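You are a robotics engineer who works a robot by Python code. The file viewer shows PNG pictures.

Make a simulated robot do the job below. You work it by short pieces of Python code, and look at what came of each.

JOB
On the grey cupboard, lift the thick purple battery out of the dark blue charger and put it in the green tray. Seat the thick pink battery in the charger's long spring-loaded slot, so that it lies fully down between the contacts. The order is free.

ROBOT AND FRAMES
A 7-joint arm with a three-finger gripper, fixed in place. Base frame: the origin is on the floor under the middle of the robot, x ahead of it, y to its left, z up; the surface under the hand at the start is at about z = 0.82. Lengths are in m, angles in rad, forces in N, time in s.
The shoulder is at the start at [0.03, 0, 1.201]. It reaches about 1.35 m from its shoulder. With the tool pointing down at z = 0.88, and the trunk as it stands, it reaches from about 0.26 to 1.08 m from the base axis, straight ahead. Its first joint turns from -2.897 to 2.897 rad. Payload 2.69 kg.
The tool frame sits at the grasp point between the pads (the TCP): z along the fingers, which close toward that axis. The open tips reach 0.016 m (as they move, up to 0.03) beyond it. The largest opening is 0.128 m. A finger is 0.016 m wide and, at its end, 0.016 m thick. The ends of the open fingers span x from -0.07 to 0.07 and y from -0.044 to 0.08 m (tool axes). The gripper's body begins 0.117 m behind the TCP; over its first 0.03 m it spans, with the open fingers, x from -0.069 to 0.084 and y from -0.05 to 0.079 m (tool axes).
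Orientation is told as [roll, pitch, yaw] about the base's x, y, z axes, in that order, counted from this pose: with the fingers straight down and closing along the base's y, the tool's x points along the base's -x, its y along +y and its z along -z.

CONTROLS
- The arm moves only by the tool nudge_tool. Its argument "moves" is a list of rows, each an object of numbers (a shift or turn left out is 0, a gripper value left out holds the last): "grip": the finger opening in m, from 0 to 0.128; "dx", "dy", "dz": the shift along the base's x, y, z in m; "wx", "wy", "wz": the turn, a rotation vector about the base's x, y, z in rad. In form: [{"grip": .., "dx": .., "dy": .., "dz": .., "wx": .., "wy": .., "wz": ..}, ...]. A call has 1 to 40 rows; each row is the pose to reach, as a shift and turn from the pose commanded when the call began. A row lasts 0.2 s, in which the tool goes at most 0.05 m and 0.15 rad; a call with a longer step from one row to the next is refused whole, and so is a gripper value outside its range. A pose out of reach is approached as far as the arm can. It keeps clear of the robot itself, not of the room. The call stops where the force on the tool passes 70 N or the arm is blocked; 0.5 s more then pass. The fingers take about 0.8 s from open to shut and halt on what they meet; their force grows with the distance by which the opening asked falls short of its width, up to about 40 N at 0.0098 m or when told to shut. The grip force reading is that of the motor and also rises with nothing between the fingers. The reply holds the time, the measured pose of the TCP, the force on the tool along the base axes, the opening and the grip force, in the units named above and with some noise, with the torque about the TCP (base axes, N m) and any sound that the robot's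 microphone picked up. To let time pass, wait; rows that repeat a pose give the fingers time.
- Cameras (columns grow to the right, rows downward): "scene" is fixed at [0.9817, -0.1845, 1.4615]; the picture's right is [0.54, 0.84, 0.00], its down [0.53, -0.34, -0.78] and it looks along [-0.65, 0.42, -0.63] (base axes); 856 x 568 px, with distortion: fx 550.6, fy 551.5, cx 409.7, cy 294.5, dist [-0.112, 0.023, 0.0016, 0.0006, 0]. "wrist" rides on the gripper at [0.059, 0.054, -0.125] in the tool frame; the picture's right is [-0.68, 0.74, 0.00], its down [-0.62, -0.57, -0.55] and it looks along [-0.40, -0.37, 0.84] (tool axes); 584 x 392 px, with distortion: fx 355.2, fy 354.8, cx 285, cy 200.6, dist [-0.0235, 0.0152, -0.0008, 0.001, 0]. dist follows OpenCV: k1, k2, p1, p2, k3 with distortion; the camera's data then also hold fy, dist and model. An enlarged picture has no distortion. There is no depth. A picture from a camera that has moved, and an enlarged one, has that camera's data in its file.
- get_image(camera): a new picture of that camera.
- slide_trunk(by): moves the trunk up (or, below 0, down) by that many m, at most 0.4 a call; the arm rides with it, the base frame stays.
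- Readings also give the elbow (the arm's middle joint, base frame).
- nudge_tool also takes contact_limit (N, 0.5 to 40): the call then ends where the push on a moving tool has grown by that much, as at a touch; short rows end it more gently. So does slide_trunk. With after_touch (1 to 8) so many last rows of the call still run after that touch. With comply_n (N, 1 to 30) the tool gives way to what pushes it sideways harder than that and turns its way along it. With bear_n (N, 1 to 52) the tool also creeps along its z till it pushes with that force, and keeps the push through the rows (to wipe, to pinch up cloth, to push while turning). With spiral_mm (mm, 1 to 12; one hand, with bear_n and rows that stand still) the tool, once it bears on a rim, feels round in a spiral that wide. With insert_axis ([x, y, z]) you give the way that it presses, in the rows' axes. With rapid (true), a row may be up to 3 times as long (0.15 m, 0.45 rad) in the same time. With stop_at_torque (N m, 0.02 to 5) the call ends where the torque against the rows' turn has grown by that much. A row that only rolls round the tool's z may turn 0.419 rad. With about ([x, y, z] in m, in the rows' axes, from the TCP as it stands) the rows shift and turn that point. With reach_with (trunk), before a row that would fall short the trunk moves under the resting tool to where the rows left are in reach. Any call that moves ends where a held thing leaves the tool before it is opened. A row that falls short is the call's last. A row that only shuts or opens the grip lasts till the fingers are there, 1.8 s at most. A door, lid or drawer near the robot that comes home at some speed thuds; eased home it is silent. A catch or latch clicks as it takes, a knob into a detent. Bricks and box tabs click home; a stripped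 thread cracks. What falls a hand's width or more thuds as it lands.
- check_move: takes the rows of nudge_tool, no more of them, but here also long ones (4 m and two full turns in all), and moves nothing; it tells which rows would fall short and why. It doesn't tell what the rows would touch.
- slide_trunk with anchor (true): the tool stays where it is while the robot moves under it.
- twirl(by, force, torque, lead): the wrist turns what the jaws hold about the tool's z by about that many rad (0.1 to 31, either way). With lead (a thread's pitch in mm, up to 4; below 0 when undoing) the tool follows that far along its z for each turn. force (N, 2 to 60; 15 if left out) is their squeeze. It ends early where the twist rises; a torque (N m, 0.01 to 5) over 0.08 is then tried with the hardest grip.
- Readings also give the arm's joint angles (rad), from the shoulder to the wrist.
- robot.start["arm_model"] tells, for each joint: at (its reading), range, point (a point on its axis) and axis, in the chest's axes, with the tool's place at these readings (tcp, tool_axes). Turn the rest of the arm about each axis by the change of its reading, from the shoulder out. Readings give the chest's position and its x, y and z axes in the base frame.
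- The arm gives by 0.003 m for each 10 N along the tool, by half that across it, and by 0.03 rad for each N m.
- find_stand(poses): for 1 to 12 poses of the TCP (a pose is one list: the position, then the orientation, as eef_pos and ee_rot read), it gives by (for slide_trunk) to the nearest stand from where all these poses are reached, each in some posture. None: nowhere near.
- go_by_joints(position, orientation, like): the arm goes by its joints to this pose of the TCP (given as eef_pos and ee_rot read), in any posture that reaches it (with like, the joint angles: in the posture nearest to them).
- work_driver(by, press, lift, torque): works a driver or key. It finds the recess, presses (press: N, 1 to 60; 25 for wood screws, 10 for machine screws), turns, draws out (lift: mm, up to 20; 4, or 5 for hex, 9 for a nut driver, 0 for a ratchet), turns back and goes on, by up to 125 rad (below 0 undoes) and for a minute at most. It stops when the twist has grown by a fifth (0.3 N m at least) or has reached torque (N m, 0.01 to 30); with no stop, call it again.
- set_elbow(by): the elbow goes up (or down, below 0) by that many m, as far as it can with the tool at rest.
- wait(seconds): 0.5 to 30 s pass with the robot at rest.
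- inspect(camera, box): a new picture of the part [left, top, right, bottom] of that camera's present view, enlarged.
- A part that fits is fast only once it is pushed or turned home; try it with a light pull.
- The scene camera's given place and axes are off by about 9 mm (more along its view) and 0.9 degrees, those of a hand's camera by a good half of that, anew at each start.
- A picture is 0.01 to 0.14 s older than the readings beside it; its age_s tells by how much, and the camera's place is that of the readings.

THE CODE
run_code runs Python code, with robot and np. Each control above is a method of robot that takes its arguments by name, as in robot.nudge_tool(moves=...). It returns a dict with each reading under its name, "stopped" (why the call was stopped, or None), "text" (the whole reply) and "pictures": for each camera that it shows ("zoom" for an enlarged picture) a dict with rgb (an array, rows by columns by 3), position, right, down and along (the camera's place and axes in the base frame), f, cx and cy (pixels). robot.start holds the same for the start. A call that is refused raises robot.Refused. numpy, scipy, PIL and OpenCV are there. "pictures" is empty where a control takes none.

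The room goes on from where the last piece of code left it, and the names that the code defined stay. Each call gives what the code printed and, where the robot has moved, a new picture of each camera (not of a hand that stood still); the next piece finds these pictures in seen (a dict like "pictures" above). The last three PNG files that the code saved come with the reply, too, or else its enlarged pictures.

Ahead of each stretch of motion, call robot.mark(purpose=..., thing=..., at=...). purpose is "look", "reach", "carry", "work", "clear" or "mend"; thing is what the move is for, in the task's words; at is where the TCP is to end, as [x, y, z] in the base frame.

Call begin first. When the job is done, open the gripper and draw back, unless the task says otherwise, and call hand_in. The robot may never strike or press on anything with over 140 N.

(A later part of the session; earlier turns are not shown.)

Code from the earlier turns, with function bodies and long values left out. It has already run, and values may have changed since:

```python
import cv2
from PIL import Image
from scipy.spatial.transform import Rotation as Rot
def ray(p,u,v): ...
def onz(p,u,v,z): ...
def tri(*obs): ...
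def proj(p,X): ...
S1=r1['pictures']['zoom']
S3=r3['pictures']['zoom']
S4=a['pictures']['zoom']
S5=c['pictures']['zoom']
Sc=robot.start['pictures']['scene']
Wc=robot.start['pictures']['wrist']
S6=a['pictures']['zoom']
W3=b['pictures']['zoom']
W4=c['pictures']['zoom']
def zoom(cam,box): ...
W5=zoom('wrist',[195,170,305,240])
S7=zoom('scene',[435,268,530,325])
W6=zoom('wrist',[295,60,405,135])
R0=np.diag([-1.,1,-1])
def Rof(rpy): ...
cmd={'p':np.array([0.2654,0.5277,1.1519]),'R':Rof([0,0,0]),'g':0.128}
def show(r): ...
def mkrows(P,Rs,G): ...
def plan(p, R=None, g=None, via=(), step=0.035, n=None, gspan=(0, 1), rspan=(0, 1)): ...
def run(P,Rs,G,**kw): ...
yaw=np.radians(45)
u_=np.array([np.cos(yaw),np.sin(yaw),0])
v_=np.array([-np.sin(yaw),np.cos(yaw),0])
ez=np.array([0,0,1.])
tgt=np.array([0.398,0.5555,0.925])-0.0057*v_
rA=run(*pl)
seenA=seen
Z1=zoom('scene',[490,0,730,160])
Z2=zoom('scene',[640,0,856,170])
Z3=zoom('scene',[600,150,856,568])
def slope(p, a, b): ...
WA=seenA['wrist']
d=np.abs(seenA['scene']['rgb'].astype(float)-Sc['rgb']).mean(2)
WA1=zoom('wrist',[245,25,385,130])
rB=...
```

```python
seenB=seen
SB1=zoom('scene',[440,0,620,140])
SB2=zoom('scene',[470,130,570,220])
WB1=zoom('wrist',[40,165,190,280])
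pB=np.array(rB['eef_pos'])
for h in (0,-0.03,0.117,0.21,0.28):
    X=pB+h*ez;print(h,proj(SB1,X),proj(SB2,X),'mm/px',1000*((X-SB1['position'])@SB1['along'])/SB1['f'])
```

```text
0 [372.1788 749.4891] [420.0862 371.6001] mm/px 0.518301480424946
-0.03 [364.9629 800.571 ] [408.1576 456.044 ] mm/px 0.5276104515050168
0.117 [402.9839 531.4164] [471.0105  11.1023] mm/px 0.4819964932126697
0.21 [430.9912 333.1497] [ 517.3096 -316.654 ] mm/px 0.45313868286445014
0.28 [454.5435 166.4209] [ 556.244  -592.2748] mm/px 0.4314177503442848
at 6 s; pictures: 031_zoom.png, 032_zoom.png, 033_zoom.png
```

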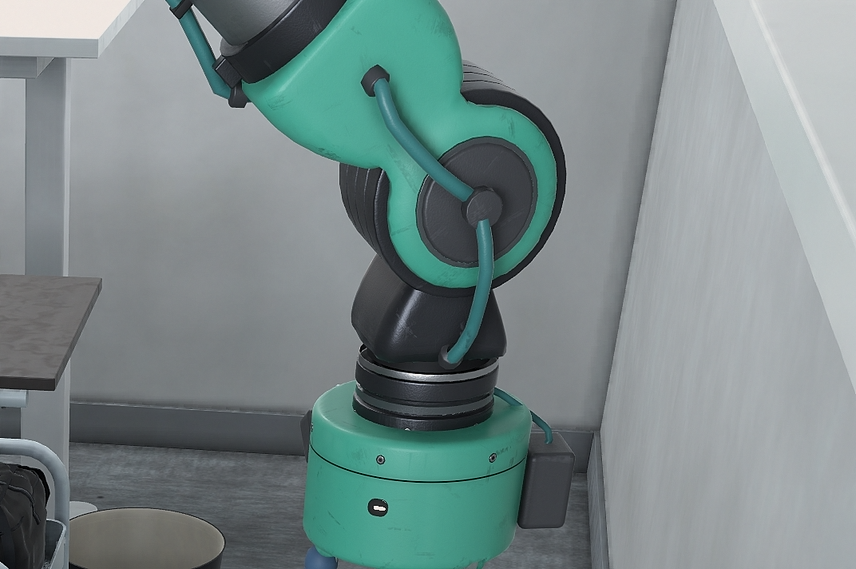

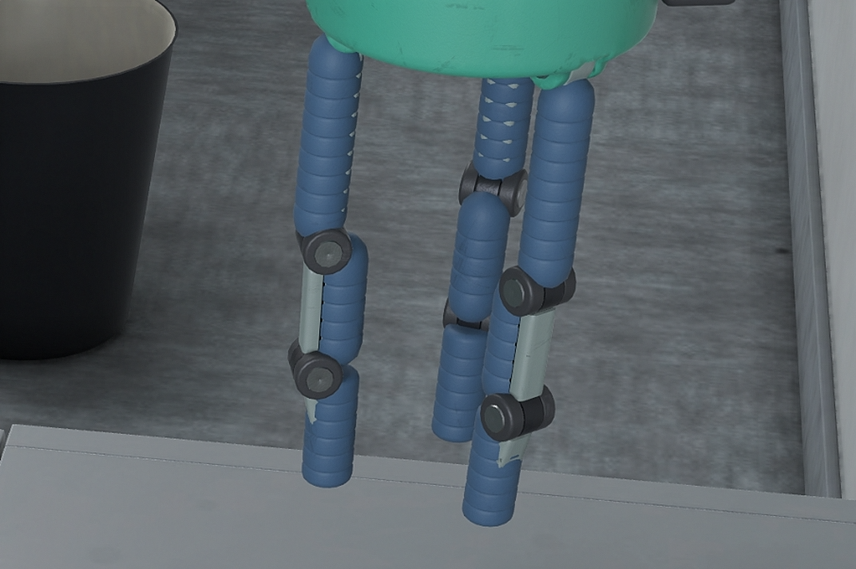

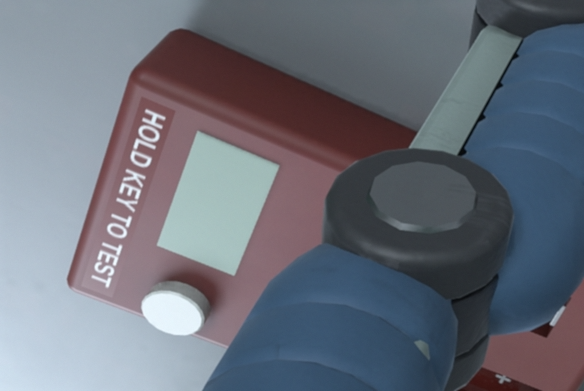

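```python
from scipy.optimize import least_squares
def sub(p,q,w=4):
    g=cv2.cvtColor(p['rgb'].astype(np.uint8),cv2.COLOR_RGB2GRAY).astype(np.float32)
    c=cv2.cornerSubPix(g,np.array([[q]],np.float32),(w,w),(-1,-1),(3,40,0.01))[0,0]
    return tuple(c) if np.linalg.norm(c-q)<2.5 else tuple(q)
OBS=[] # (name, pic, poseid or None, uv)
def add(p,pid,**pts):
    for k,q in pts.items(): OBS.append((k,p,pid,np.array(sub(p,q),float)))
add(S1,None,L1=(238,149),L2=(307.5,155),L3=(301,280),L4=(229,273),A1=(400,174),A4=(398.5,206),A3=(587,225),A2=(586,193))
add(S4,None,B1=(148,229),B4=(144,311),B3=(640,363),A1=(202,96),A2=(576,134),A3=(577,197),A4=(200,160))
add(S7,None,T1=(217,120),T2=(313,131),T3=(287,255),T4=(187,243),U1=(439,157),U2=(700,188),U3=(695,239),U4=(430,208),V1=(381,264),V2=(725,305),V3=(718,372),V4=(369,330))
add(W6,'0',L1=(120.5,68.5),L2=(208.5,72.5),L3=(175.5,347.5),L4=(94.5,344),A1=(319,98),A4=(309,173),A3=(534,183),B1=(265,254),B4=(254,336),B3=(527,349),B2=(544,267))
add(W5,'0',T1=(111,113.5),T2=(186.5,116.5),T3=(191,242),T4=(119,239),U1=(283,130),U2=(474,138),U3=(473,190),U4=(283,182),V1=(259,239),V2=(494,248),V3=(491,307),V4=(259,298))
add(WA1,'A',L1=(188,74),L2=(259.5,99),L3=(183,327),L4=(117.5,305),A1=(345,147),A4=(323,208),A2=(520,208),B1=(273,267),B4=(248,334))
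add(WB1,'B',T1=(198,130),T2=(279.5,165),T3=(234.5,275.5),T4=(157,244))
Wr=np.array([-0.6771,0.7359,0]);
RT0=Rof([0,0.002,0]);Ct=RT0.T@np.array([Wc['right'],Wc['down'],Wc['along']]).T # camera axes in tool frame
ct=RT0.T@(Wc['position']-np.array([0.2654,0.5277,1.1519]));print(Ct.T,ct)
def corr(p,x,dp=None):
    C=np.array([p['right'],p['down'],p['along']]).T
    U,_,Vt=np.linalg.svd(C);C=U@Vt
    pos=p['position']+C@x[:3];C2=C@Rot.from_rotvec(x[3:6]).as_matrix()
    if dp is not None: pos=pos+dp[:3];C2=Rot.from_rotvec(dp[3:]).as_matrix()@C2
    q=dict(p);q.update(position=pos,right=C2[:,0],down=C2[:,1],along=C2[:,2]);return q
FA=np.radians([90,210,330])
def fing(pos,rpy,gap,k,ext):
    r=gap/2+0.008
    return np.array(pos)+Rof(rpy)@np.array([r*np.cos(FA[k]),r*np.sin(FA[k]),ext])
# points on finger axes: (pic, isWrist, pos, rpy, gap, finger, uv)
p0=[0.2654,0.5277,1.1519];e0=[0,0.002,0]
FO=[(S5,0,p0,e0,0.128,2,(251,405)),(S5,0,p0,e0,0.128,1,(458,490)),(S5,0,p0,e0,0.128,0,(545,398)),
    (SB2,0,rB['eef_pos'],rB['ee_rot'],0.0455,2,(327.5,470)),(SB2,0,rB['eef_pos'],rB['ee_rot'],0.0455,1,(488.5,508))]
def BA(verbose=True):
    names=sorted({o[0] for o in OBS if sum(k[0]==o[0] for k in OBS)>1});pids=sorted({o[2] for o in OBS if o[2]})
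    X0=np.array([tri(*[(p,*uv) for k,p,i,uv in OBS if k==n])[0] for n in names])
    ob=[o for o in OBS if o[0] in names]
    def unpack(x): return x[:6],x[6:12],dict(zip(pids,x[12:12+6*len(pids)].reshape(-1,6))),dict(zip(names,x[12+6*len(pids):].reshape(-1,3)))
    def res(x):
        xs,xw,DP,X=unpack(x);r=[];cache={}
        for k,p,i,uv in ob:
            if id(p) not in cache: cache[id(p)]=corr(p,xw,DP[i]) if i else corr(p,xs)
            r+=list((proj(cache[id(p)],X[k])-uv)/0.8)
        for p,isw,pos,rpy,gap,k,uv in FO:
            o,d=ray(corr(p,xw if isw else xs),*uv);a=fing(pos,rpy,gap,k,0.015);n=np.cross(Rof(rpy)[:,2],d);n/=np.linalg.norm(n)
            r.append(n@(a-o)/0.0005)
        r+=list(xs/[.005,.005,.008,.009,.009,.009])+list(xw/[.003,.003,.004,.005,.005,.005])
        for i in pids: r+=list(DP[i]/[.0003,.0003,.0003,.001,.001,.001])
        return np.array(r)
    s=least_squares(res,np.r_[np.zeros(12+6*len(pids)),X0.ravel()],x_scale=0.001,loss='soft_l1',f_scale=2)
    xs,xw,DP,X=unpack(s.x);sd=np.sqrt(np.diag(np.linalg.inv(s.jac.T@s.jac)));_,_,_,SD=unpack(sd)
    if verbose:
        print('rms',np.sqrt(np.mean(s.fun[:2*len(ob)]**2)),'max',np.abs(s.fun[:2*len(ob)]).max(),ob[np.abs(s.fun[:2*len(ob)]).argmax()//2][::2],'fing',s.fun[2*len(ob):2*len(ob)+len(FO)]);print('scene',xs,sd[:6]);print('wrist',xw,sd[6:12]);print(DP)
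        for n in names: print(n,X[n],'uv',round(X[n]@u_,4),round(X[n]@v_,4),SD[n])
    return xs,xw,DP,X
xs,xw,DP,X=BA()
```

```text
[[-0.6771  0.7359 -0.0003]
 [-0.615  -0.566  -0.5489]
 [-0.4042 -0.3715  0.8359]] [ 0.0582  0.053  -0.1241]
rms 0.3340902894930643 max 1.2511926159784537 ('U1', '0') fing [ 0.2629  0.88   -0.0677 -0.3949 -0.3731]
scene [-0.0006  0.0023  0.0042  0.0072 -0.0059  0.015 ] [0.0031 0.0042 0.0043 0.0044 0.0029 0.0022]
wrist [ 0.0031  0.0002 -0.0021 -0.0015  0.     -0.0033] [0.0014 0.0022 0.003  0.003  0.0029 0.0032]
{'0': array([-0.0001,  0.    ,  0.0001,  0.    ,  0.0002,  0.0001]), 'A': array([ 0.0001,  0.0001, -0.0001,  0.0003, -0.0002,  0.0001]), 'B': array([-0.    , -0.0001,  0.0001, -0.0004, -0.0001, -0.0001])}
A1 [0.346  0.5705 0.844 ] uv 0.6481 0.1587 [0.0013 0.0011 0.0039]
A2 [0.3836 0.6079 0.844 ] uv 0.7011 0.1586 [0.0013 0.0012 0.0039]
A3 [0.3957 0.5956 0.8441] uv 0.7009 0.1413 [0.0013 0.0012 0.0039]
A4 [0.3581 0.5582 0.8441] uv 0.6479 0.1415 [0.0013 0.0011 0.0039]
B1 [0.3669 0.539  0.844 ] uv 0.6405 0.1217 [0.0013 0.0011 0.0038]
B3 [0.4299 0.5719 0.844 ] uv 0.7084 0.1004 [0.0014 0.0012 0.0038]
B4 [0.3818 0.5239 0.8441] uv 0.6405 0.1005 [0.0013 0.0012 0.0038]
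L1 [0.3099 0.5406 0.8444] uv 0.6013 0.1632 [0.0012 0.0011 0.0039]
L2 [0.324  0.5548 0.8444] uv 0.6214 0.1631 [0.0012 0.0011 0.0039]
L3 [0.3707 0.5079 0.8445] uv 0.6212 0.097 [0.0013 0.0012 0.0038]
L4 [0.3564 0.4937 0.8445] uv 0.6011 0.0971 [0.0013 0.0012 0.0038]
T1 [0.3382 0.3277 0.8404] uv 0.4709 -0.0074 [0.0014 0.0014 0.0037]
T2 [0.3524 0.3418 0.8405] uv 0.4908 -0.0075 [0.0014 0.0013 0.0037]
T3 [0.3821 0.3122 0.8405] uv 0.4909 -0.0494 [0.0015 0.0014 0.0036]
T4 [0.3678 0.298  0.8403] uv 0.4707 -0.0494 [0.0015 0.0015 0.0036]
U1 [0.3737 0.3581 0.8402] uv 0.5175 -0.0111 [0.0014 0.0013 0.0036]
U2 [0.4112 0.3954 0.8402] uv 0.5703 -0.0112 [0.0014 0.0013 0.0036]
U3 [0.4232 0.3833 0.84  ] uv 0.5703 -0.0282 [0.0015 0.0013 0.0036]
U4 [0.3857 0.3461 0.84  ] uv 0.5175 -0.028 [0.0014 0.0014 0.0036]
V1 [0.3944 0.3267 0.84  ] uv 0.5099 -0.0479 [0.0015 0.0014 0.0036]
V2 [0.4424 0.3745 0.84  ] uv 0.5776 -0.048 [0.0015 0.0014 0.0036]
V3 [0.4573 0.3597 0.8401] uv 0.5777 -0.069 [0.0015 0.0014 0.0036]
V4 [0.4094 0.312  0.8399] uv 0.5101 -0.0689 [0.0015 0.0014 0.0036]
at 6 s; pictures: none, as the robot has not moved
```

```python
def UV(u,v,z): return u*u_+v*v_+z*ez
def uvz(p): p=np.array(p);return np.array([p@u_,p@v_,p[2]])
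RG=Rof([0,0,yaw])
pl=plan(UV(0.675,0.1053,0.898),RG,None,via=[UV(0.60,0.125,0.903)],step=0.03)
print(robot.check_move(moves=mkrows(*pl))['text'])
robot.mark(purpose='reach',thing='thick purple battery',at=UV(0.675,0.1053,0.875).tolist())
rC=run(*pl);print(rC['joint angles'],uvz(rC['eef_pos']))
SC1=zoom('scene',[490,10,670,150])
SC2=zoom('scene',[515,195,635,280])
WC1=zoom('wrist',[130,70,400,260])
```

```text
every row is in reach
{'stopped': None, 'clock': 7.8, 'eef_pos': [0.4022, 0.5499, 0.8979], 'ee_rot': [0.001, 0.004, 0.78], 'wrist_force': [0.3, -0.6, 0.4], 'moment': [-0.02, -0.01, 0.0], 'finger_gap': 0.0455, 'grip_force': 0.0}
   > joints allow a turn about the tool's z of: [2.793, -3.142]
   > stops so far: 1
[-0.974, 0.208, 0.527, 1.623, 0.002, 0.787, 0.192] [0.6732 0.1044 0.8979]
at 8 s; pictures: scene, wrist, 036_zoom.png, 037_zoom.png, 038_zoom.png
```

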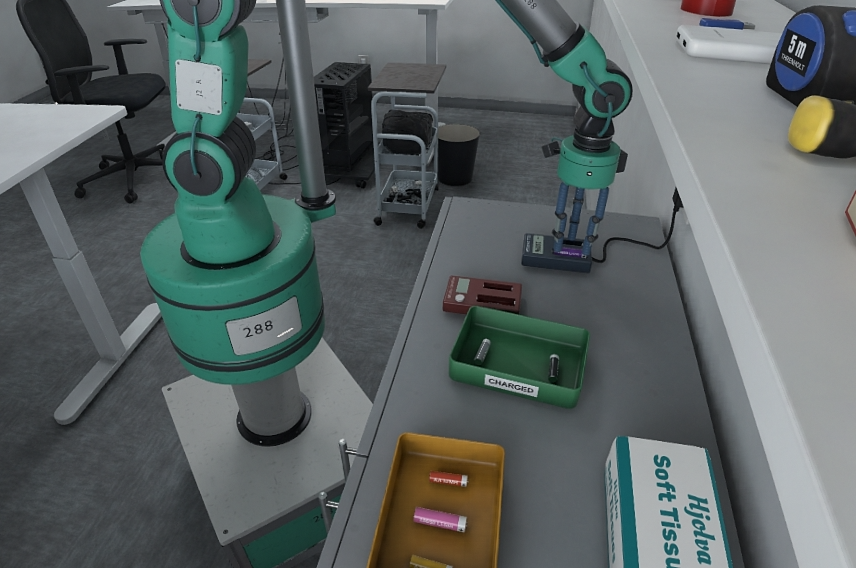

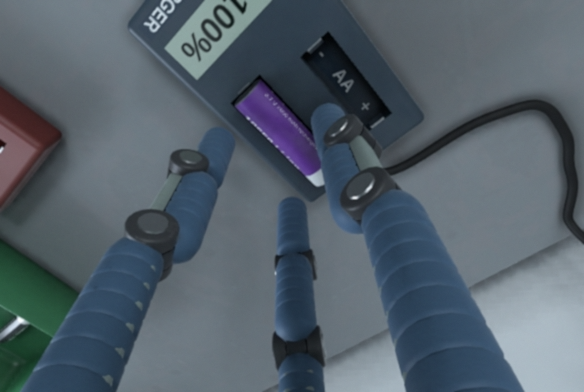

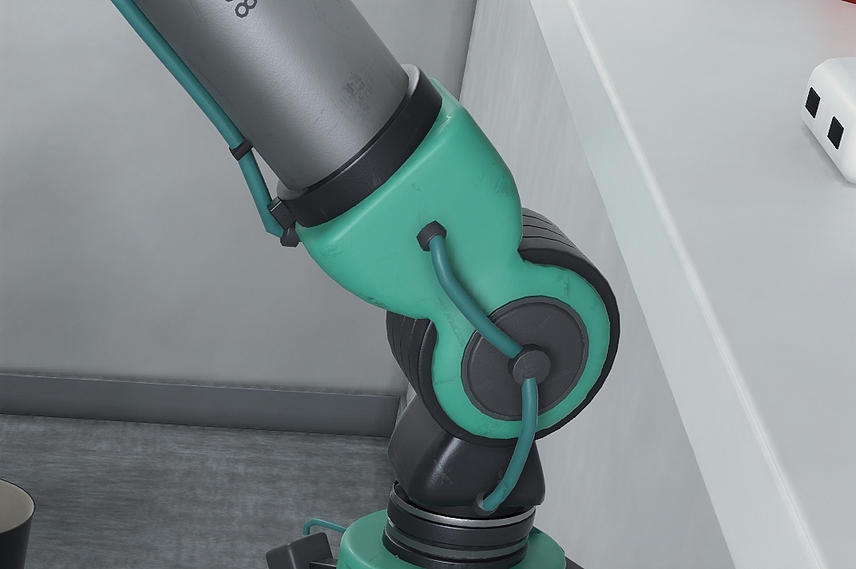

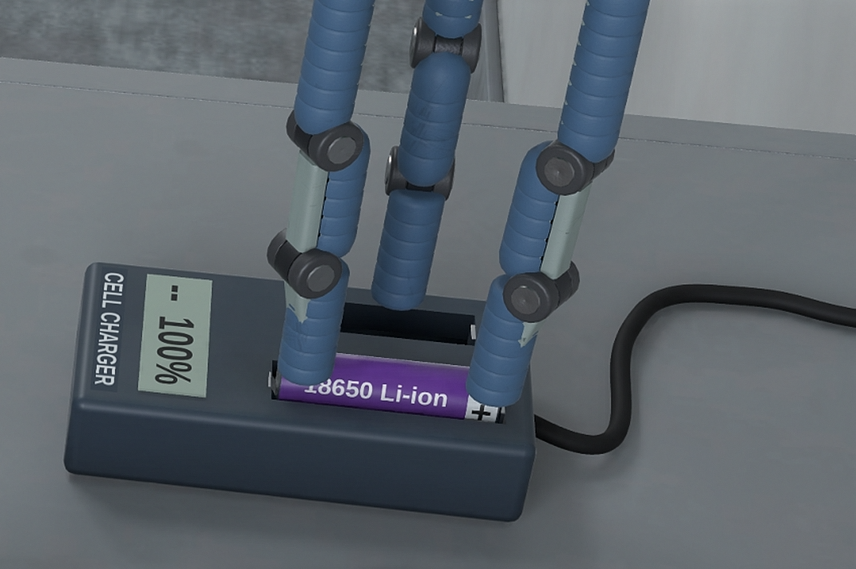

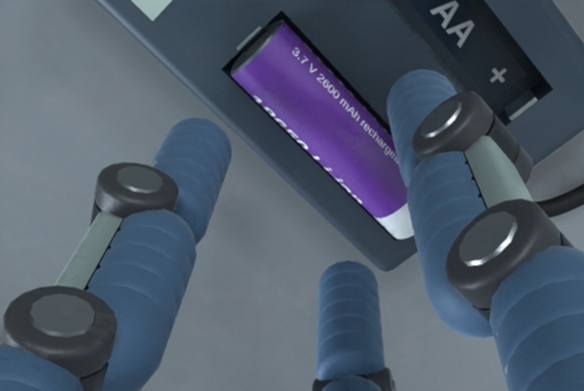

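```python
seenC=seen
WC2=zoom('wrist',[155,0,345,125])
WC3=zoom('wrist',[280,20,440,135])
WC4=zoom('wrist',[215,62,290,112])
def toolpose(p):
    C=np.array([p['right'],p['down'],p['along']]).T
    return C
print(WC2['position'],WC1['position'],seenC['wrist']['position'],WC2['along'],WC1['along'])
for p,r in ((Wc,robot.start),(WA1,rA),(WB1,rB),(WC2,rC)):
    R=Rof(r['ee_rot']);print(R.T@(p['position']-r['eef_pos']),R.T@p['along'],R.T@p['right'])
```

```text
[0.3244 0.5461 1.0236] [0.3244 0.5461 1.0236] [0.3244 0.5461 1.0236] [ 0.5451  0.0165 -0.8382] [ 0.5451  0.0165 -0.8382]
[ 0.0582  0.053  -0.1241] [-0.4042 -0.3715  0.8359] [-0.6771  0.7359 -0.0003]
[ 0.0593  0.051  -0.1259] [-0.4048 -0.3688  0.8367] [-0.6755  0.7373 -0.0019]
[ 0.0588  0.0529 -0.1238] [-0.4045 -0.3701  0.8362] [-0.6751  0.7378 -0.0001]
[ 0.0585  0.0521 -0.1254] [-0.4025 -0.3725  0.8362] [-0.6769  0.736   0.002 ]
at 8 s; pictures: 040_zoom.png, 041_zoom.png, 042_zoom.png
```

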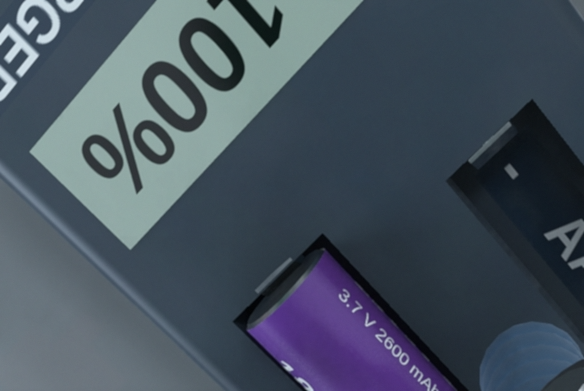

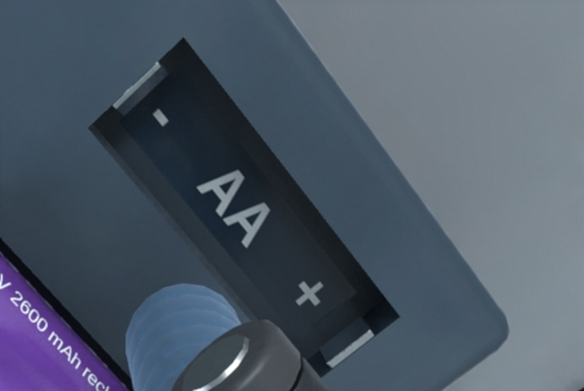

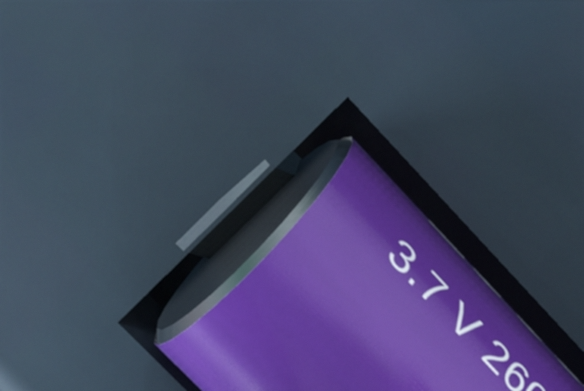

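```python
add(WC2,'C',L4=(30,152),L3=(132,249),B1=(323,234),B4=(233,322),A1=(532,99),A4=(446,181))
add(WC3,'C',A1=(184,37),A4=(88,127),A2=(400,317))
add(WC4,'C',B1=(348,96),B4=(118,322))
def tcp_from_cam(p):
    C=np.array([p['right'],p['down'],p['along']]).T;R=C@Ct.T
    U,_,Vt=np.linalg.svd(R);R=U@Vt
    return p['position']-R@np.array([0.0587,0.0535,-0.1247]),Rot.from_matrix(R@R0).as_euler('xyz')
pc,ec=tcp_from_cam(WC2);print(uvz(pc),ec)
FO+= [(SC2,0,pc,ec,0.0455,2,(309,365)),(SC2,0,pc,ec,0.0455,1,(495,388)),(SC2,0,pc,ec,0.0455,0,(399.5,293))]
xs,xw,DP,X=BA()
def draw(p,curves,name,scale=1):
    im=np.ascontiguousarray(p['rgb'].astype(np.uint8)).copy()
    if scale!=1: im=cv2.resize(im,None,fx=scale,fy=scale,interpolation=cv2.INTER_CUBIC)
    for c,col in curves:
        q=np.array([(proj(p,x)+0.5)*scale-0.5 for x in c]);cv2.polylines(im,[np.round(q*16).astype(np.int32)],False,col,1,cv2.LINE_AA,4)
    Image.fromarray(im).save(name)
def circ(c,a,b,r): t=np.linspace(0,2*np.pi,48);return c+r*(np.cos(t)[:,None]*a+np.sin(t)[:,None]*b)
cv=[(circ(fing(pc,ec,0.0455,k,0.03),u_,v_,0.008),(255,255,0)) for k in range(3)]
draw(corr(SC2,xs),cv,'a.png',1.5);draw(corr(WC1,xw),cv,'b.png',2)
```

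```text
[0.6732 0.1029 0.8986] [-0.0003  0.006   0.7802]
rms 0.33101874269591147 max 1.242871762077229 ('U1', '0') fing [-0.6504  1.3806 -0.1934  0.4533  1.078  -1.535  -0.0784 -1.0055]
scene [-0.0025  0.0005  0.0083  0.0091 -0.0043  0.0187] [0.003  0.004  0.0034 0.0037 0.0028 0.0018]
wrist [ 0.0041 -0.0002 -0.003  -0.0049 -0.0051 -0.0018] [0.0012 0.002  0.0029 0.0024 0.0023 0.0031]
{'0': array([ 0.    ,  0.    , -0.    ,  0.0005, -0.0002,  0.0002]), 'A': array([ 0.    , -0.    , -0.0001, -0.0001,  0.    , -0.0001]), 'B': array([ 0.    , -0.0003,  0.0003, -0.0019, -0.0005, -0.0002]), 'C': array([-0.0002,  0.0003, -0.0001,  0.0006,  0.0005,  0.0001])}
A1 [0.3456 0.5694 0.8472] uv 0.647 0.1583 [0.0008 0.0009 0.0035]
A2 [0.3831 0.6065 0.8471] uv 0.6997 0.1579 [0.0008 0.0009 0.0035]
A3 [0.3951 0.5942 0.8472] uv 0.6995 0.1408 [0.0008 0.0009 0.0035]
A4 [0.3576 0.5571 0.8472] uv 0.6468 0.1411 [0.0008 0.0009 0.0035]
B1 [0.3662 0.538  0.8472] uv 0.6394 0.1214 [0.0008 0.0009 0.0035]
B3 [0.429  0.5705 0.8469] uv 0.7068 0.1 [0.0008 0.0009 0.0034]
B4 [0.3811 0.5228 0.8473] uv 0.6392 0.1002 [0.0008 0.0009 0.0034]
L1 [0.3095 0.5398 0.8476] uv 0.6006 0.1628 [0.0008 0.0009 0.0035]
L2 [0.3237 0.5539 0.8476] uv 0.6205 0.1628 [0.0008 0.0009 0.0035]
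L3 [0.3699 0.507  0.8476] uv 0.6201 0.097 [0.0008 0.0009 0.0034]
L4 [0.3557 0.493  0.8477] uv 0.6001 0.0971 [0.0008 0.0009 0.0034]
T1 [0.337  0.3278 0.8439] uv 0.4701 -0.0065 [0.001  0.001  0.0034]
T2 [0.3512 0.3417 0.8439] uv 0.4899 -0.0067 [0.0009 0.001  0.0034]
T3 [0.3807 0.3121 0.8439] uv 0.4899 -0.0485 [0.001  0.0011 0.0034]
T4 [0.3665 0.2979 0.8439] uv 0.4698 -0.0485 [0.001  0.0011 0.0034]
U1 [0.3725 0.3578 0.8436] uv 0.5164 -0.0104 [0.0009 0.001  0.0034]
U2 [0.4099 0.3948 0.8435] uv 0.569 -0.0107 [0.0009 0.001  0.0034]
U3 [0.4219 0.3827 0.8433] uv 0.5689 -0.0277 [0.001  0.001  0.0034]
U4 [0.3844 0.3458 0.8434] uv 0.5164 -0.0273 [0.001  0.001  0.0034]
V1 [0.3931 0.3264 0.8435] uv 0.5088 -0.0471 [0.001  0.0011 0.0034]
V2 [0.4409 0.3738 0.8433] uv 0.5761 -0.0475 [0.001  0.0011 0.0033]
V3 [0.4558 0.359  0.8434] uv 0.5761 -0.0684 [0.001  0.0011 0.0033]
V4 [0.4079 0.3117 0.8434] uv 0.5089 -0.0681 [0.0011 0.0011 0.0033]
at 8 s; pictures: a.png, b.png
```

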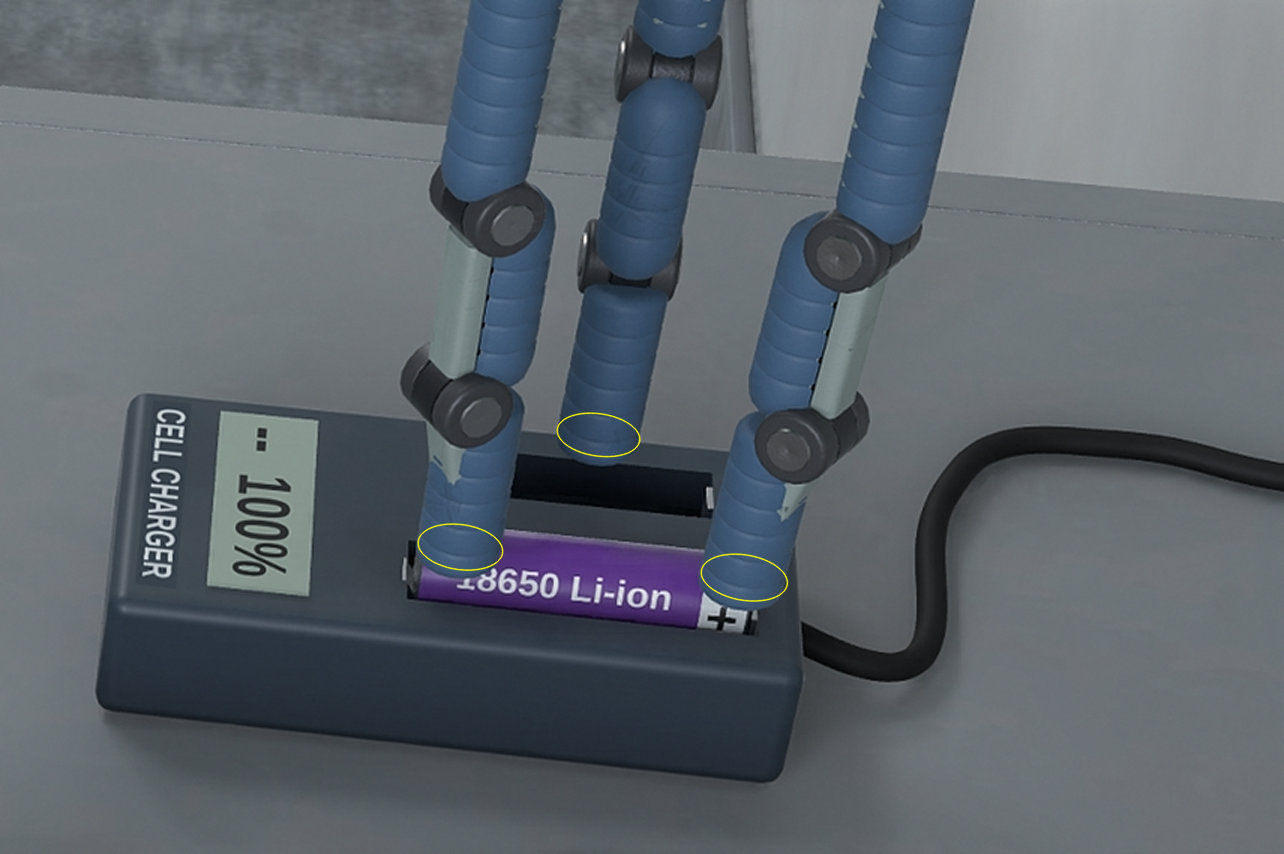

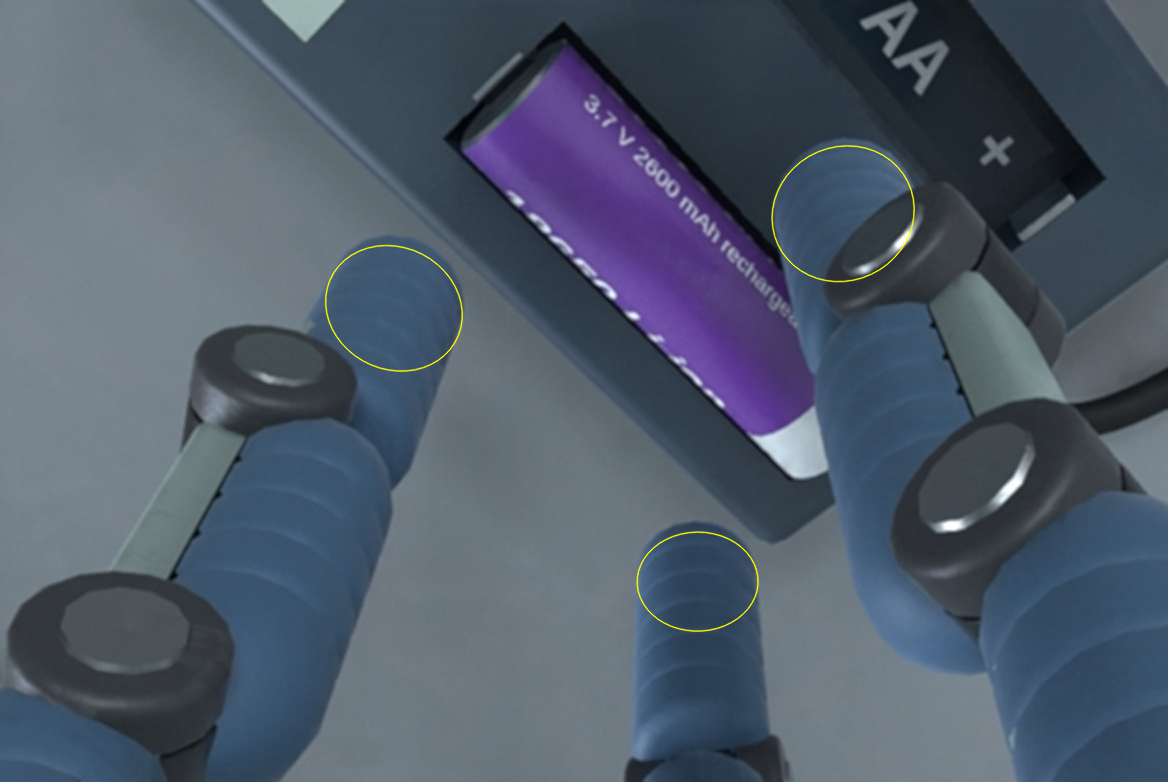

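```python
zs=[0.894,0.889,0.885,0.8825,0.881,0.880,0.879,0.878,0.877,0.876,0.875,0.874]
P=[UV(0.674,0.1058,z) for z in zs]
robot.mark(purpose='reach',thing='thick purple battery',at=UV(0.674,0.1058,0.879).tolist())
rD=run(P,[RG]*len(P),[0.041]*len(P),contact_limit=3)
print(uvz(rD['eef_pos']))
SD=zoom('scene',[530,220,610,275]);WD=zoom('wrist',[170,40,380,240])
print(uvz(tcp_from_cam(WD)[0]),tcp_from_cam(WD)[1])
```

```text
{'stopped': "stopped in row 9: the force on the tool changed by as much as was asked; the commanded pose now lies on the row's line, as far along as the tool got", 'clock': 10.0, 'eef_pos': [0.4025, 0.5514, 0.8797], 'ee_rot': [-0.001, 0.002, 0.789], 'wrist_force': [1.1, 0.3, 1.3], 'moment': [-0.01, -0.01, 0.0], 'finger_gap': 0.0405, 'grip_force': 0.1}
   > joints allow a turn about the tool's z of: [2.793, -3.142]
   > stops so far: 1
   > stopped in row 9: the force on the tool changed by as much as was asked; the commanded pose now lies on the row's line, as far along as the tool got
[0.6745 0.1053 0.8797]
[0.6736 0.1044 0.8794] [0.0018 0.0033 0.7895]
at 10 s; pictures: scene, wrist, 044_zoom.png, 045_zoom.png
```

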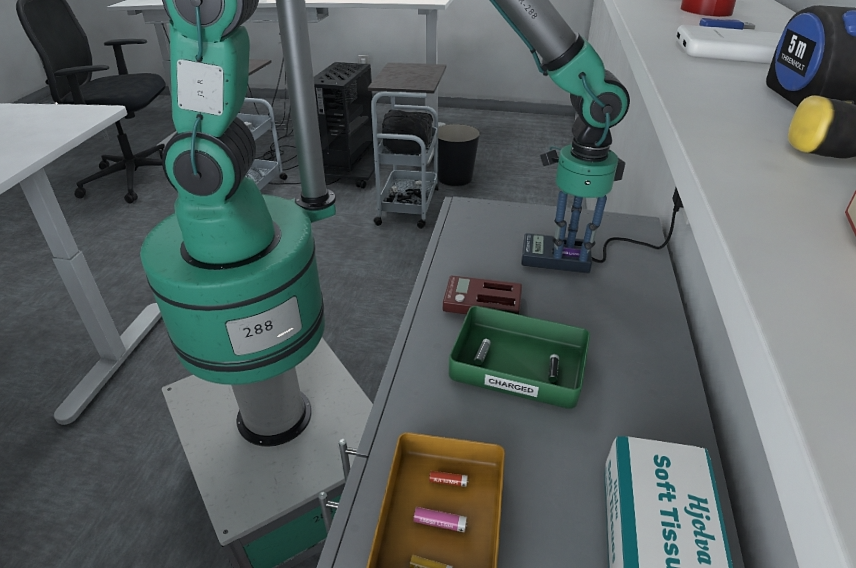

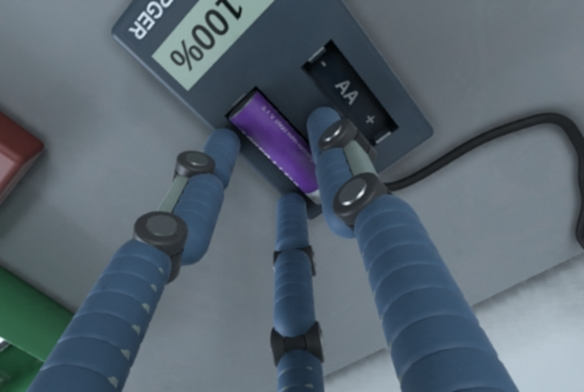

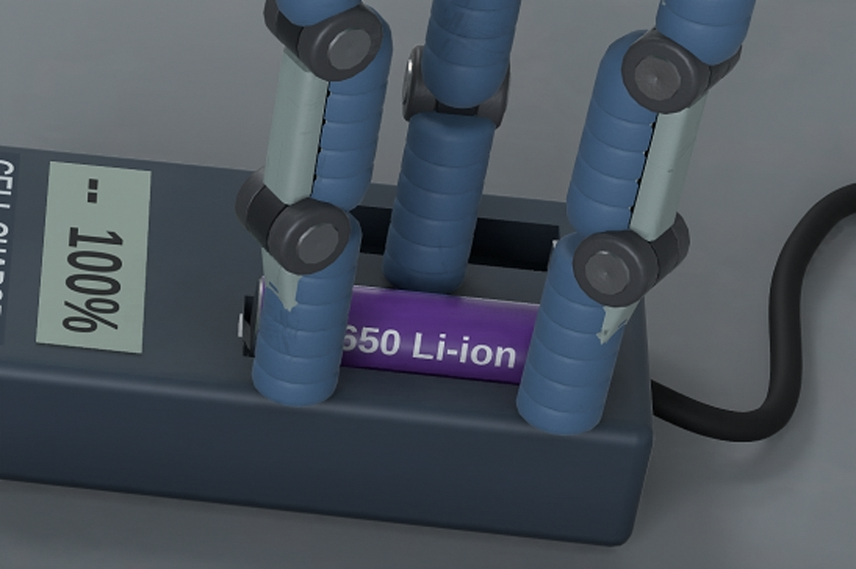

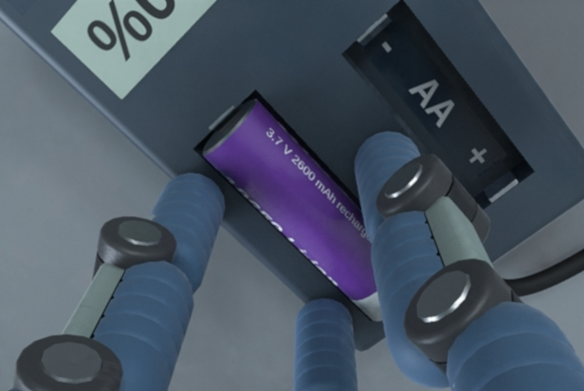

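```python
cmd['p']=UV(0.674,0.1058,0.8796);cmd['R']=RG
p=UV(0.674,0.1058,0.8794)
rE=run([cmd['p'],p,p,p],[RG]*4,[0.032,0.022,0.022,0.022])
print(uvz(rE['eef_pos']))
SE=zoom('scene',[515,215,615,285]);WE=zoom('wrist',[170,40,380,240])
print(uvz(tcp_from_cam(WE)[0]),tcp_from_cam(WE)[1])
```

```text
{'stopped': None, 'clock': 11.4, 'eef_pos': [0.4021, 0.5511, 0.8793], 'ee_rot': [-0.002, 0.005, 0.79], 'wrist_force': [-0.8, -2.5, 1.0], 'moment': [-0.03, -0.02, 0.05], 'finger_gap': 0.0294, 'grip_force': 21.5}
   > mean force: [-1.19, -1.19, 1.21]
   > joints allow a turn about the tool's z of: [2.793, -3.142]
   > stops so far: 1
[0.674  0.1054 0.8793]
[0.6732 0.1045 0.879 ] [0.0012 0.005  0.7901]
at 12 s; pictures: scene, wrist, 048_zoom.png, 049_zoom.png
```

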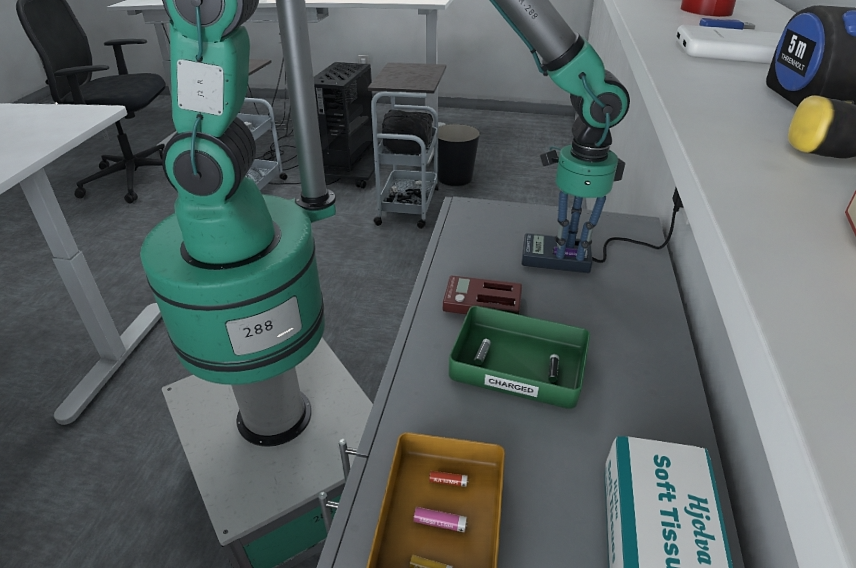

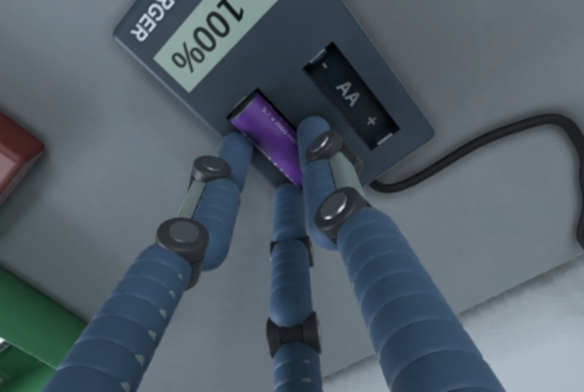

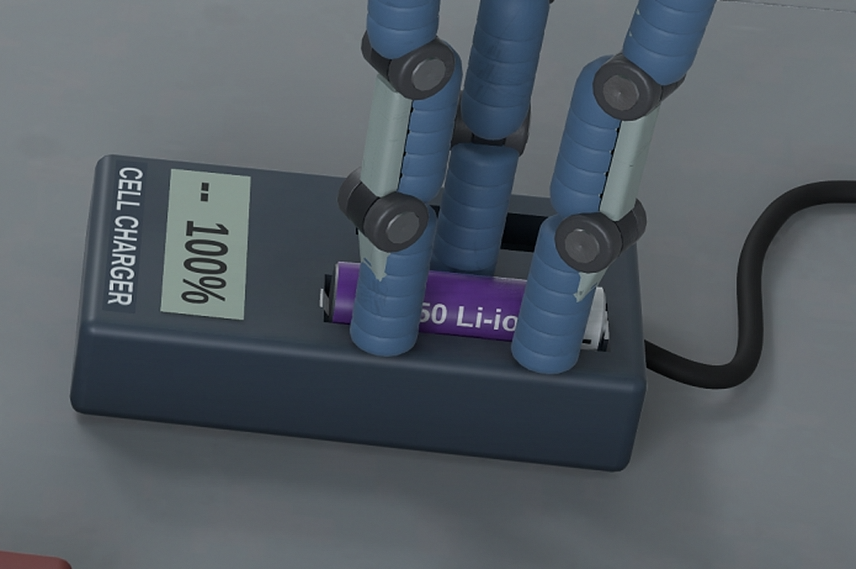

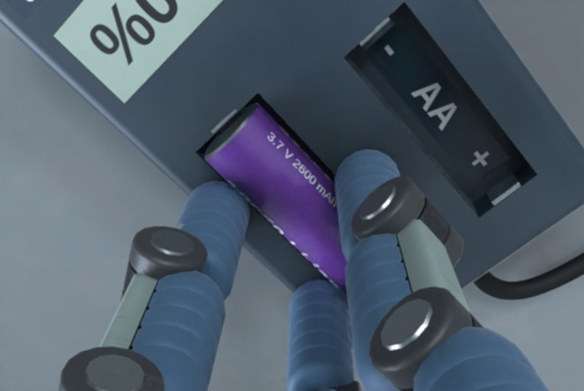

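```python
robot.mark(purpose='work',thing='thick purple battery',at=UV(0.674,0.1058,0.889).tolist())
P=[UV(0.674,0.1058,z) for z in (0.8805,0.8825,0.8855,0.889)]
rF=run(P,[RG]*4,[None]*4,contact_limit=15)
print(uvz(rF['eef_pos']))
SF=zoom('scene',[515,215,615,285]);WF=zoom('wrist',[170,40,380,240])
```

```text
{'stopped': None, 'clock': 12.9, 'eef_pos': [0.4022, 0.5514, 0.8896], 'ee_rot': [-0.001, 0.001, 0.788], 'wrist_force': [0.0, 0.6, -1.1], 'moment': [0.01, 0.01, -0.01], 'finger_gap': 0.0294, 'grip_force': 21.5}
   > joints allow a turn about the tool's z of: [2.793, -3.142]
   > stops so far: 1
[0.6743 0.1055 0.8896]
at 13 s; pictures: scene, wrist, 052_zoom.png, 053_zoom.png
```

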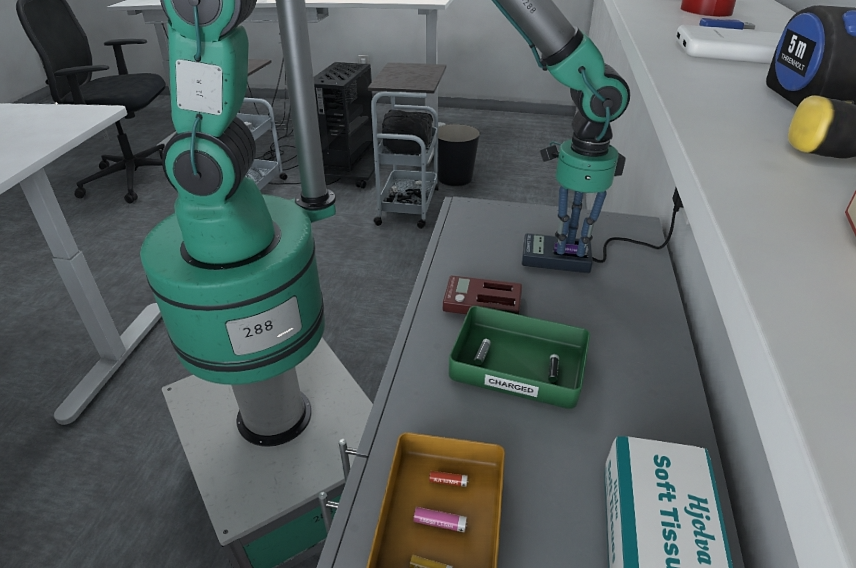

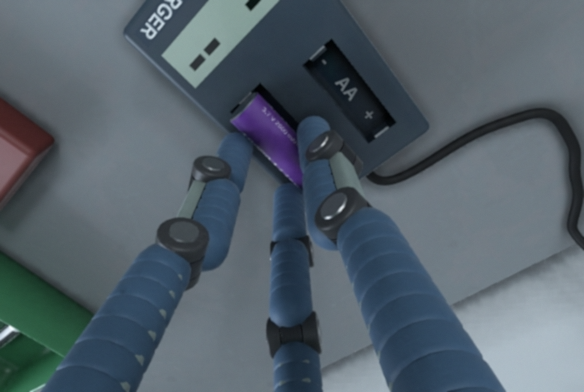

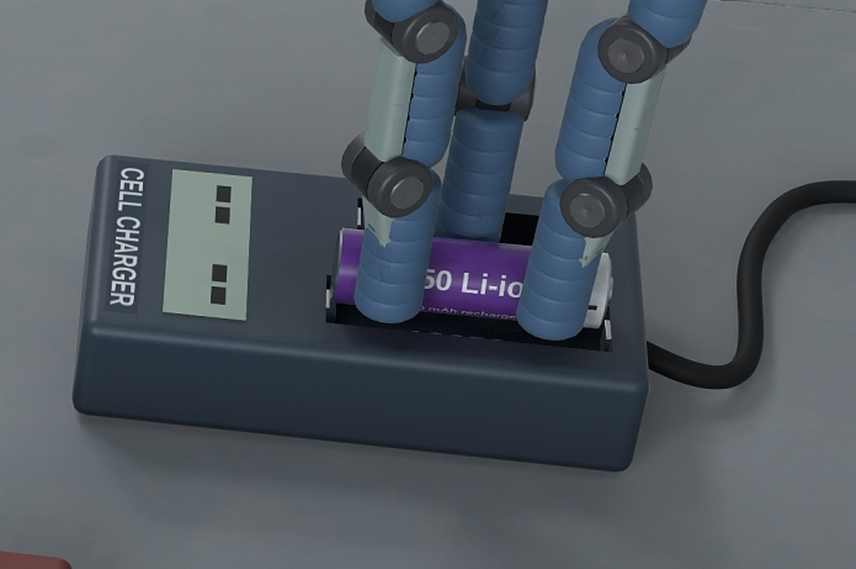

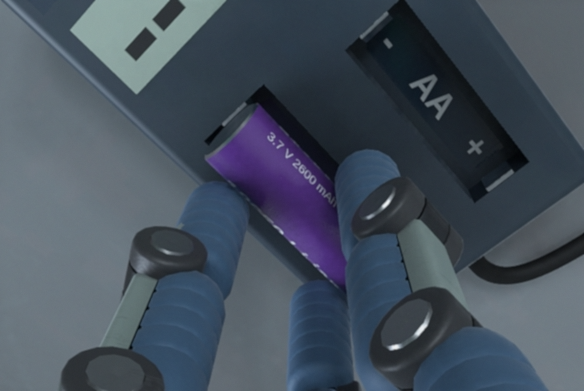

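```python
import inspect as _i
ZC={'B1':0.8495,'B4':0.8495,'B3':0.8495,'A1':0.8495,'A2':0.8495}
def BA(verbose=True):
    names=sorted({o[0] for o in OBS if sum(k[0]==o[0] for k in OBS)>1});pids=sorted({o[2] for o in OBS if o[2]})
    X0=np.array([tri(*[(p,*uv) for k,p,i,uv in OBS if k==n])[0] for n in names])
    ob=[o for o in OBS if o[0] in names]
    def unpack(x): return x[:6],x[6:12],dict(zip(pids,x[12:12+6*len(pids)].reshape(-1,6))),dict(zip(names,x[12+6*len(pids):].reshape(-1,3)))
    def res(x):
        xs,xw,DP,X=unpack(x);r=[];cache={}
        for k,p,i,uv in ob:
            if id(p) not in cache: cache[id(p)]=corr(p,xw,DP[i]) if i else corr(p,xs)
            r+=list((proj(cache[id(p)],X[k])-uv)/0.8)
        for p,isw,pos,rpy,gap,k,uv in FO:
            o,d=ray(corr(p,xw if isw else xs),*uv);a=fing(pos,rpy,gap,k,0.015);n=np.cross(Rof(rpy)[:,2],d);n/=np.linalg.norm(n)
            r.append(n@(a-o)/0.0005)
        r+=list(xs/[.005,.005,.008,.009,.009,.009])+list(xw/[.003,.003,.004,.005,.005,.005])
        for i in pids: r+=list(DP[i]/[.0005,.0005,.0005,.0015,.0015,.0015])
        r+=[(X[k][2]-z)/0.0005 for k,z in ZC.items()]
        return np.array(r)
    s=least_squares(res,np.r_[np.zeros(12+6*len(pids)),X0.ravel()],x_scale=0.001,loss='soft_l1',f_scale=2)
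    xs,xw,DP,X=unpack(s.x)
    print('rms',np.sqrt(np.mean(s.fun[:2*len(ob)]**2)),xs,xw)
    return xs,xw,DP,X
xs,xw,DP,X=BA()
for k in ('B1','B4','B3','T1','V3'):print(k,uvz(X[k]))
cs=lambda p:corr(p,xs);cw=lambda p:corr(p,xw)
def T(*o): x,e=tri(*o);return uvz(x),round(e[0],4)
print('green rim',[T((cs(S6),*a),(cw(W3),*b)) for a,b in [((197,55),(177,204)),((747,170),(456,240)),((708,440),(409,360)),((97,297),(159,333))]])
print('grey AA +',T((cs(S6),266,214),(cw(W3),227,219)),'black AA +',T((cs(S6),586,288),(cw(W3),377,240)))
print('AA minus ends',uvz(onz(cs(S6),226,312,0.832)),uvz(onz(cs(S6),578,395,0.832)))
print('pink ends',T((cs(S3),297,355),(cw(W4),200,233)),T((cs(S3),486,394),(cw(W4),376,239)))
print('yellow end',T((cs(S3),281,537),(cw(W4),225,317)))
print('red',uvz(onz(cs(S3),351,212,0.832)),uvz(onz(cs(S3),488,228,0.832)))
print('orange rim',T((cs(S3),248,50),(cw(W4),66,159)),T((cs(S3),618,100),(cw(W4),476,163)))
print('tissue top',[uvz(onz(cs(Sc),*q,z)) for q in [(616,436)] for z in (0.88,0.9,0.92)],T((cs(Sc),616,436),(cw(Wc),358,362)))
```

```text
rms 0.32069239998873733 [-0.0013 -0.0006  0.0072  0.0096 -0.0053  0.018 ] [ 0.0035  0.0013 -0.0045 -0.0045 -0.0034 -0.0023]
B1 [0.6393 0.1213 0.8495]
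B4 [0.6392 0.1001 0.8496]
B3 [0.7067 0.0999 0.8493]
T1 [ 0.4703 -0.0068  0.8462]
V3 [ 0.5764 -0.0685  0.8457]
green rim [(array([ 0.5059, -0.1067,  0.8648]), 0.0002), (array([ 0.6951, -0.1313,  0.8639]), 0.0007), (array([ 0.679 , -0.2574,  0.8636]), 0.0005), (array([ 0.4892, -0.2341,  0.8648]), 0.0002)]
grey AA + (array([ 0.5372, -0.1491,  0.8315]), 0.0001) black AA + (array([ 0.6473, -0.1648,  0.8314]), 0.0001)
AA minus ends [ 0.5287 -0.2003  0.832 ] [ 0.6451 -0.2157  0.832 ]
pink ends (array([ 0.4839, -0.4764,  0.8331]), 0.0001) (array([ 0.547 , -0.4773,  0.833 ]), 0.0002)
yellow end (array([ 0.491 , -0.5347,  0.831 ]), 0.0)
red [ 0.4918 -0.4196  0.832 ] [ 0.5397 -0.4164  0.832 ]
orange rim (array([ 0.4473, -0.3835,  0.8652]), 0.0001) (array([ 0.5794, -0.3789,  0.8653]), 0.0006)
tissue top [array([ 0.721 , -0.3473,  0.88  ]), array([ 0.7155, -0.3637,  0.9   ]), array([ 0.71, -0.38,  0.92])] (array([ 0.7208, -0.354 ,  0.889 ]), 0.0022)
at 13 s; pictures: none, as the robot has not moved
```

```python
def shelfclear(p,el=np.radians(46),edge=(0.648,1.30)):
    w=np.array(p)+0.28*ez;h=np.array([0.03,0,0])-w;h[2]=0;h/=np.linalg.norm(h)
    pts=w+np.linspace(0,0.4,60)[:,None]*(h*np.cos(el)+ez*np.sin(el))
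    du=np.maximum(edge[0]-pts@u_,0);dz=np.maximum(np.maximum(edge[1]-pts[:,2],pts[:,2]-1.45),0)
    return np.hypot(du,dz).min()-0.048
pl=plan(UV(0.590,-0.188,0.868),RG,None,via=[UV(0.672,0.105,0.925),UV(0.57,0.05,0.93),UV(0.59,-0.2,0.965),UV(0.59,-0.19,0.95)],step=0.04)
for p in pl[0]: print(uvz(p),round(shelfclear(p),3))
print(robot.check_move(moves=mkrows(*pl))['text'])
```

```text
[0.673  0.1053 0.8937] 0.021
[0.6659 0.0997 0.9036] 0.019
[0.6534 0.0856 0.9127] 0.022
[0.6394 0.0637 0.9204] 0.027
[0.6261 0.0355 0.927 ] 0.032
[0.6146 0.0028 0.9327] 0.037
[ 0.6051 -0.0329  0.9373] 0.04
[ 0.598  -0.07    0.9406] 0.043
[ 0.5931 -0.1069  0.9417] 0.046
[ 0.5903 -0.1419  0.9393] 0.049
[ 0.5895 -0.1718  0.9293] 0.057
[ 0.5898 -0.1866  0.9074] 0.071
[ 0.59   -0.1884  0.8864] 0.085
[ 0.59   -0.1881  0.8728] 0.095
[ 0.59  -0.188  0.868] 0.098
every row is in reach
at 13 s; pictures: scene, wrist
```

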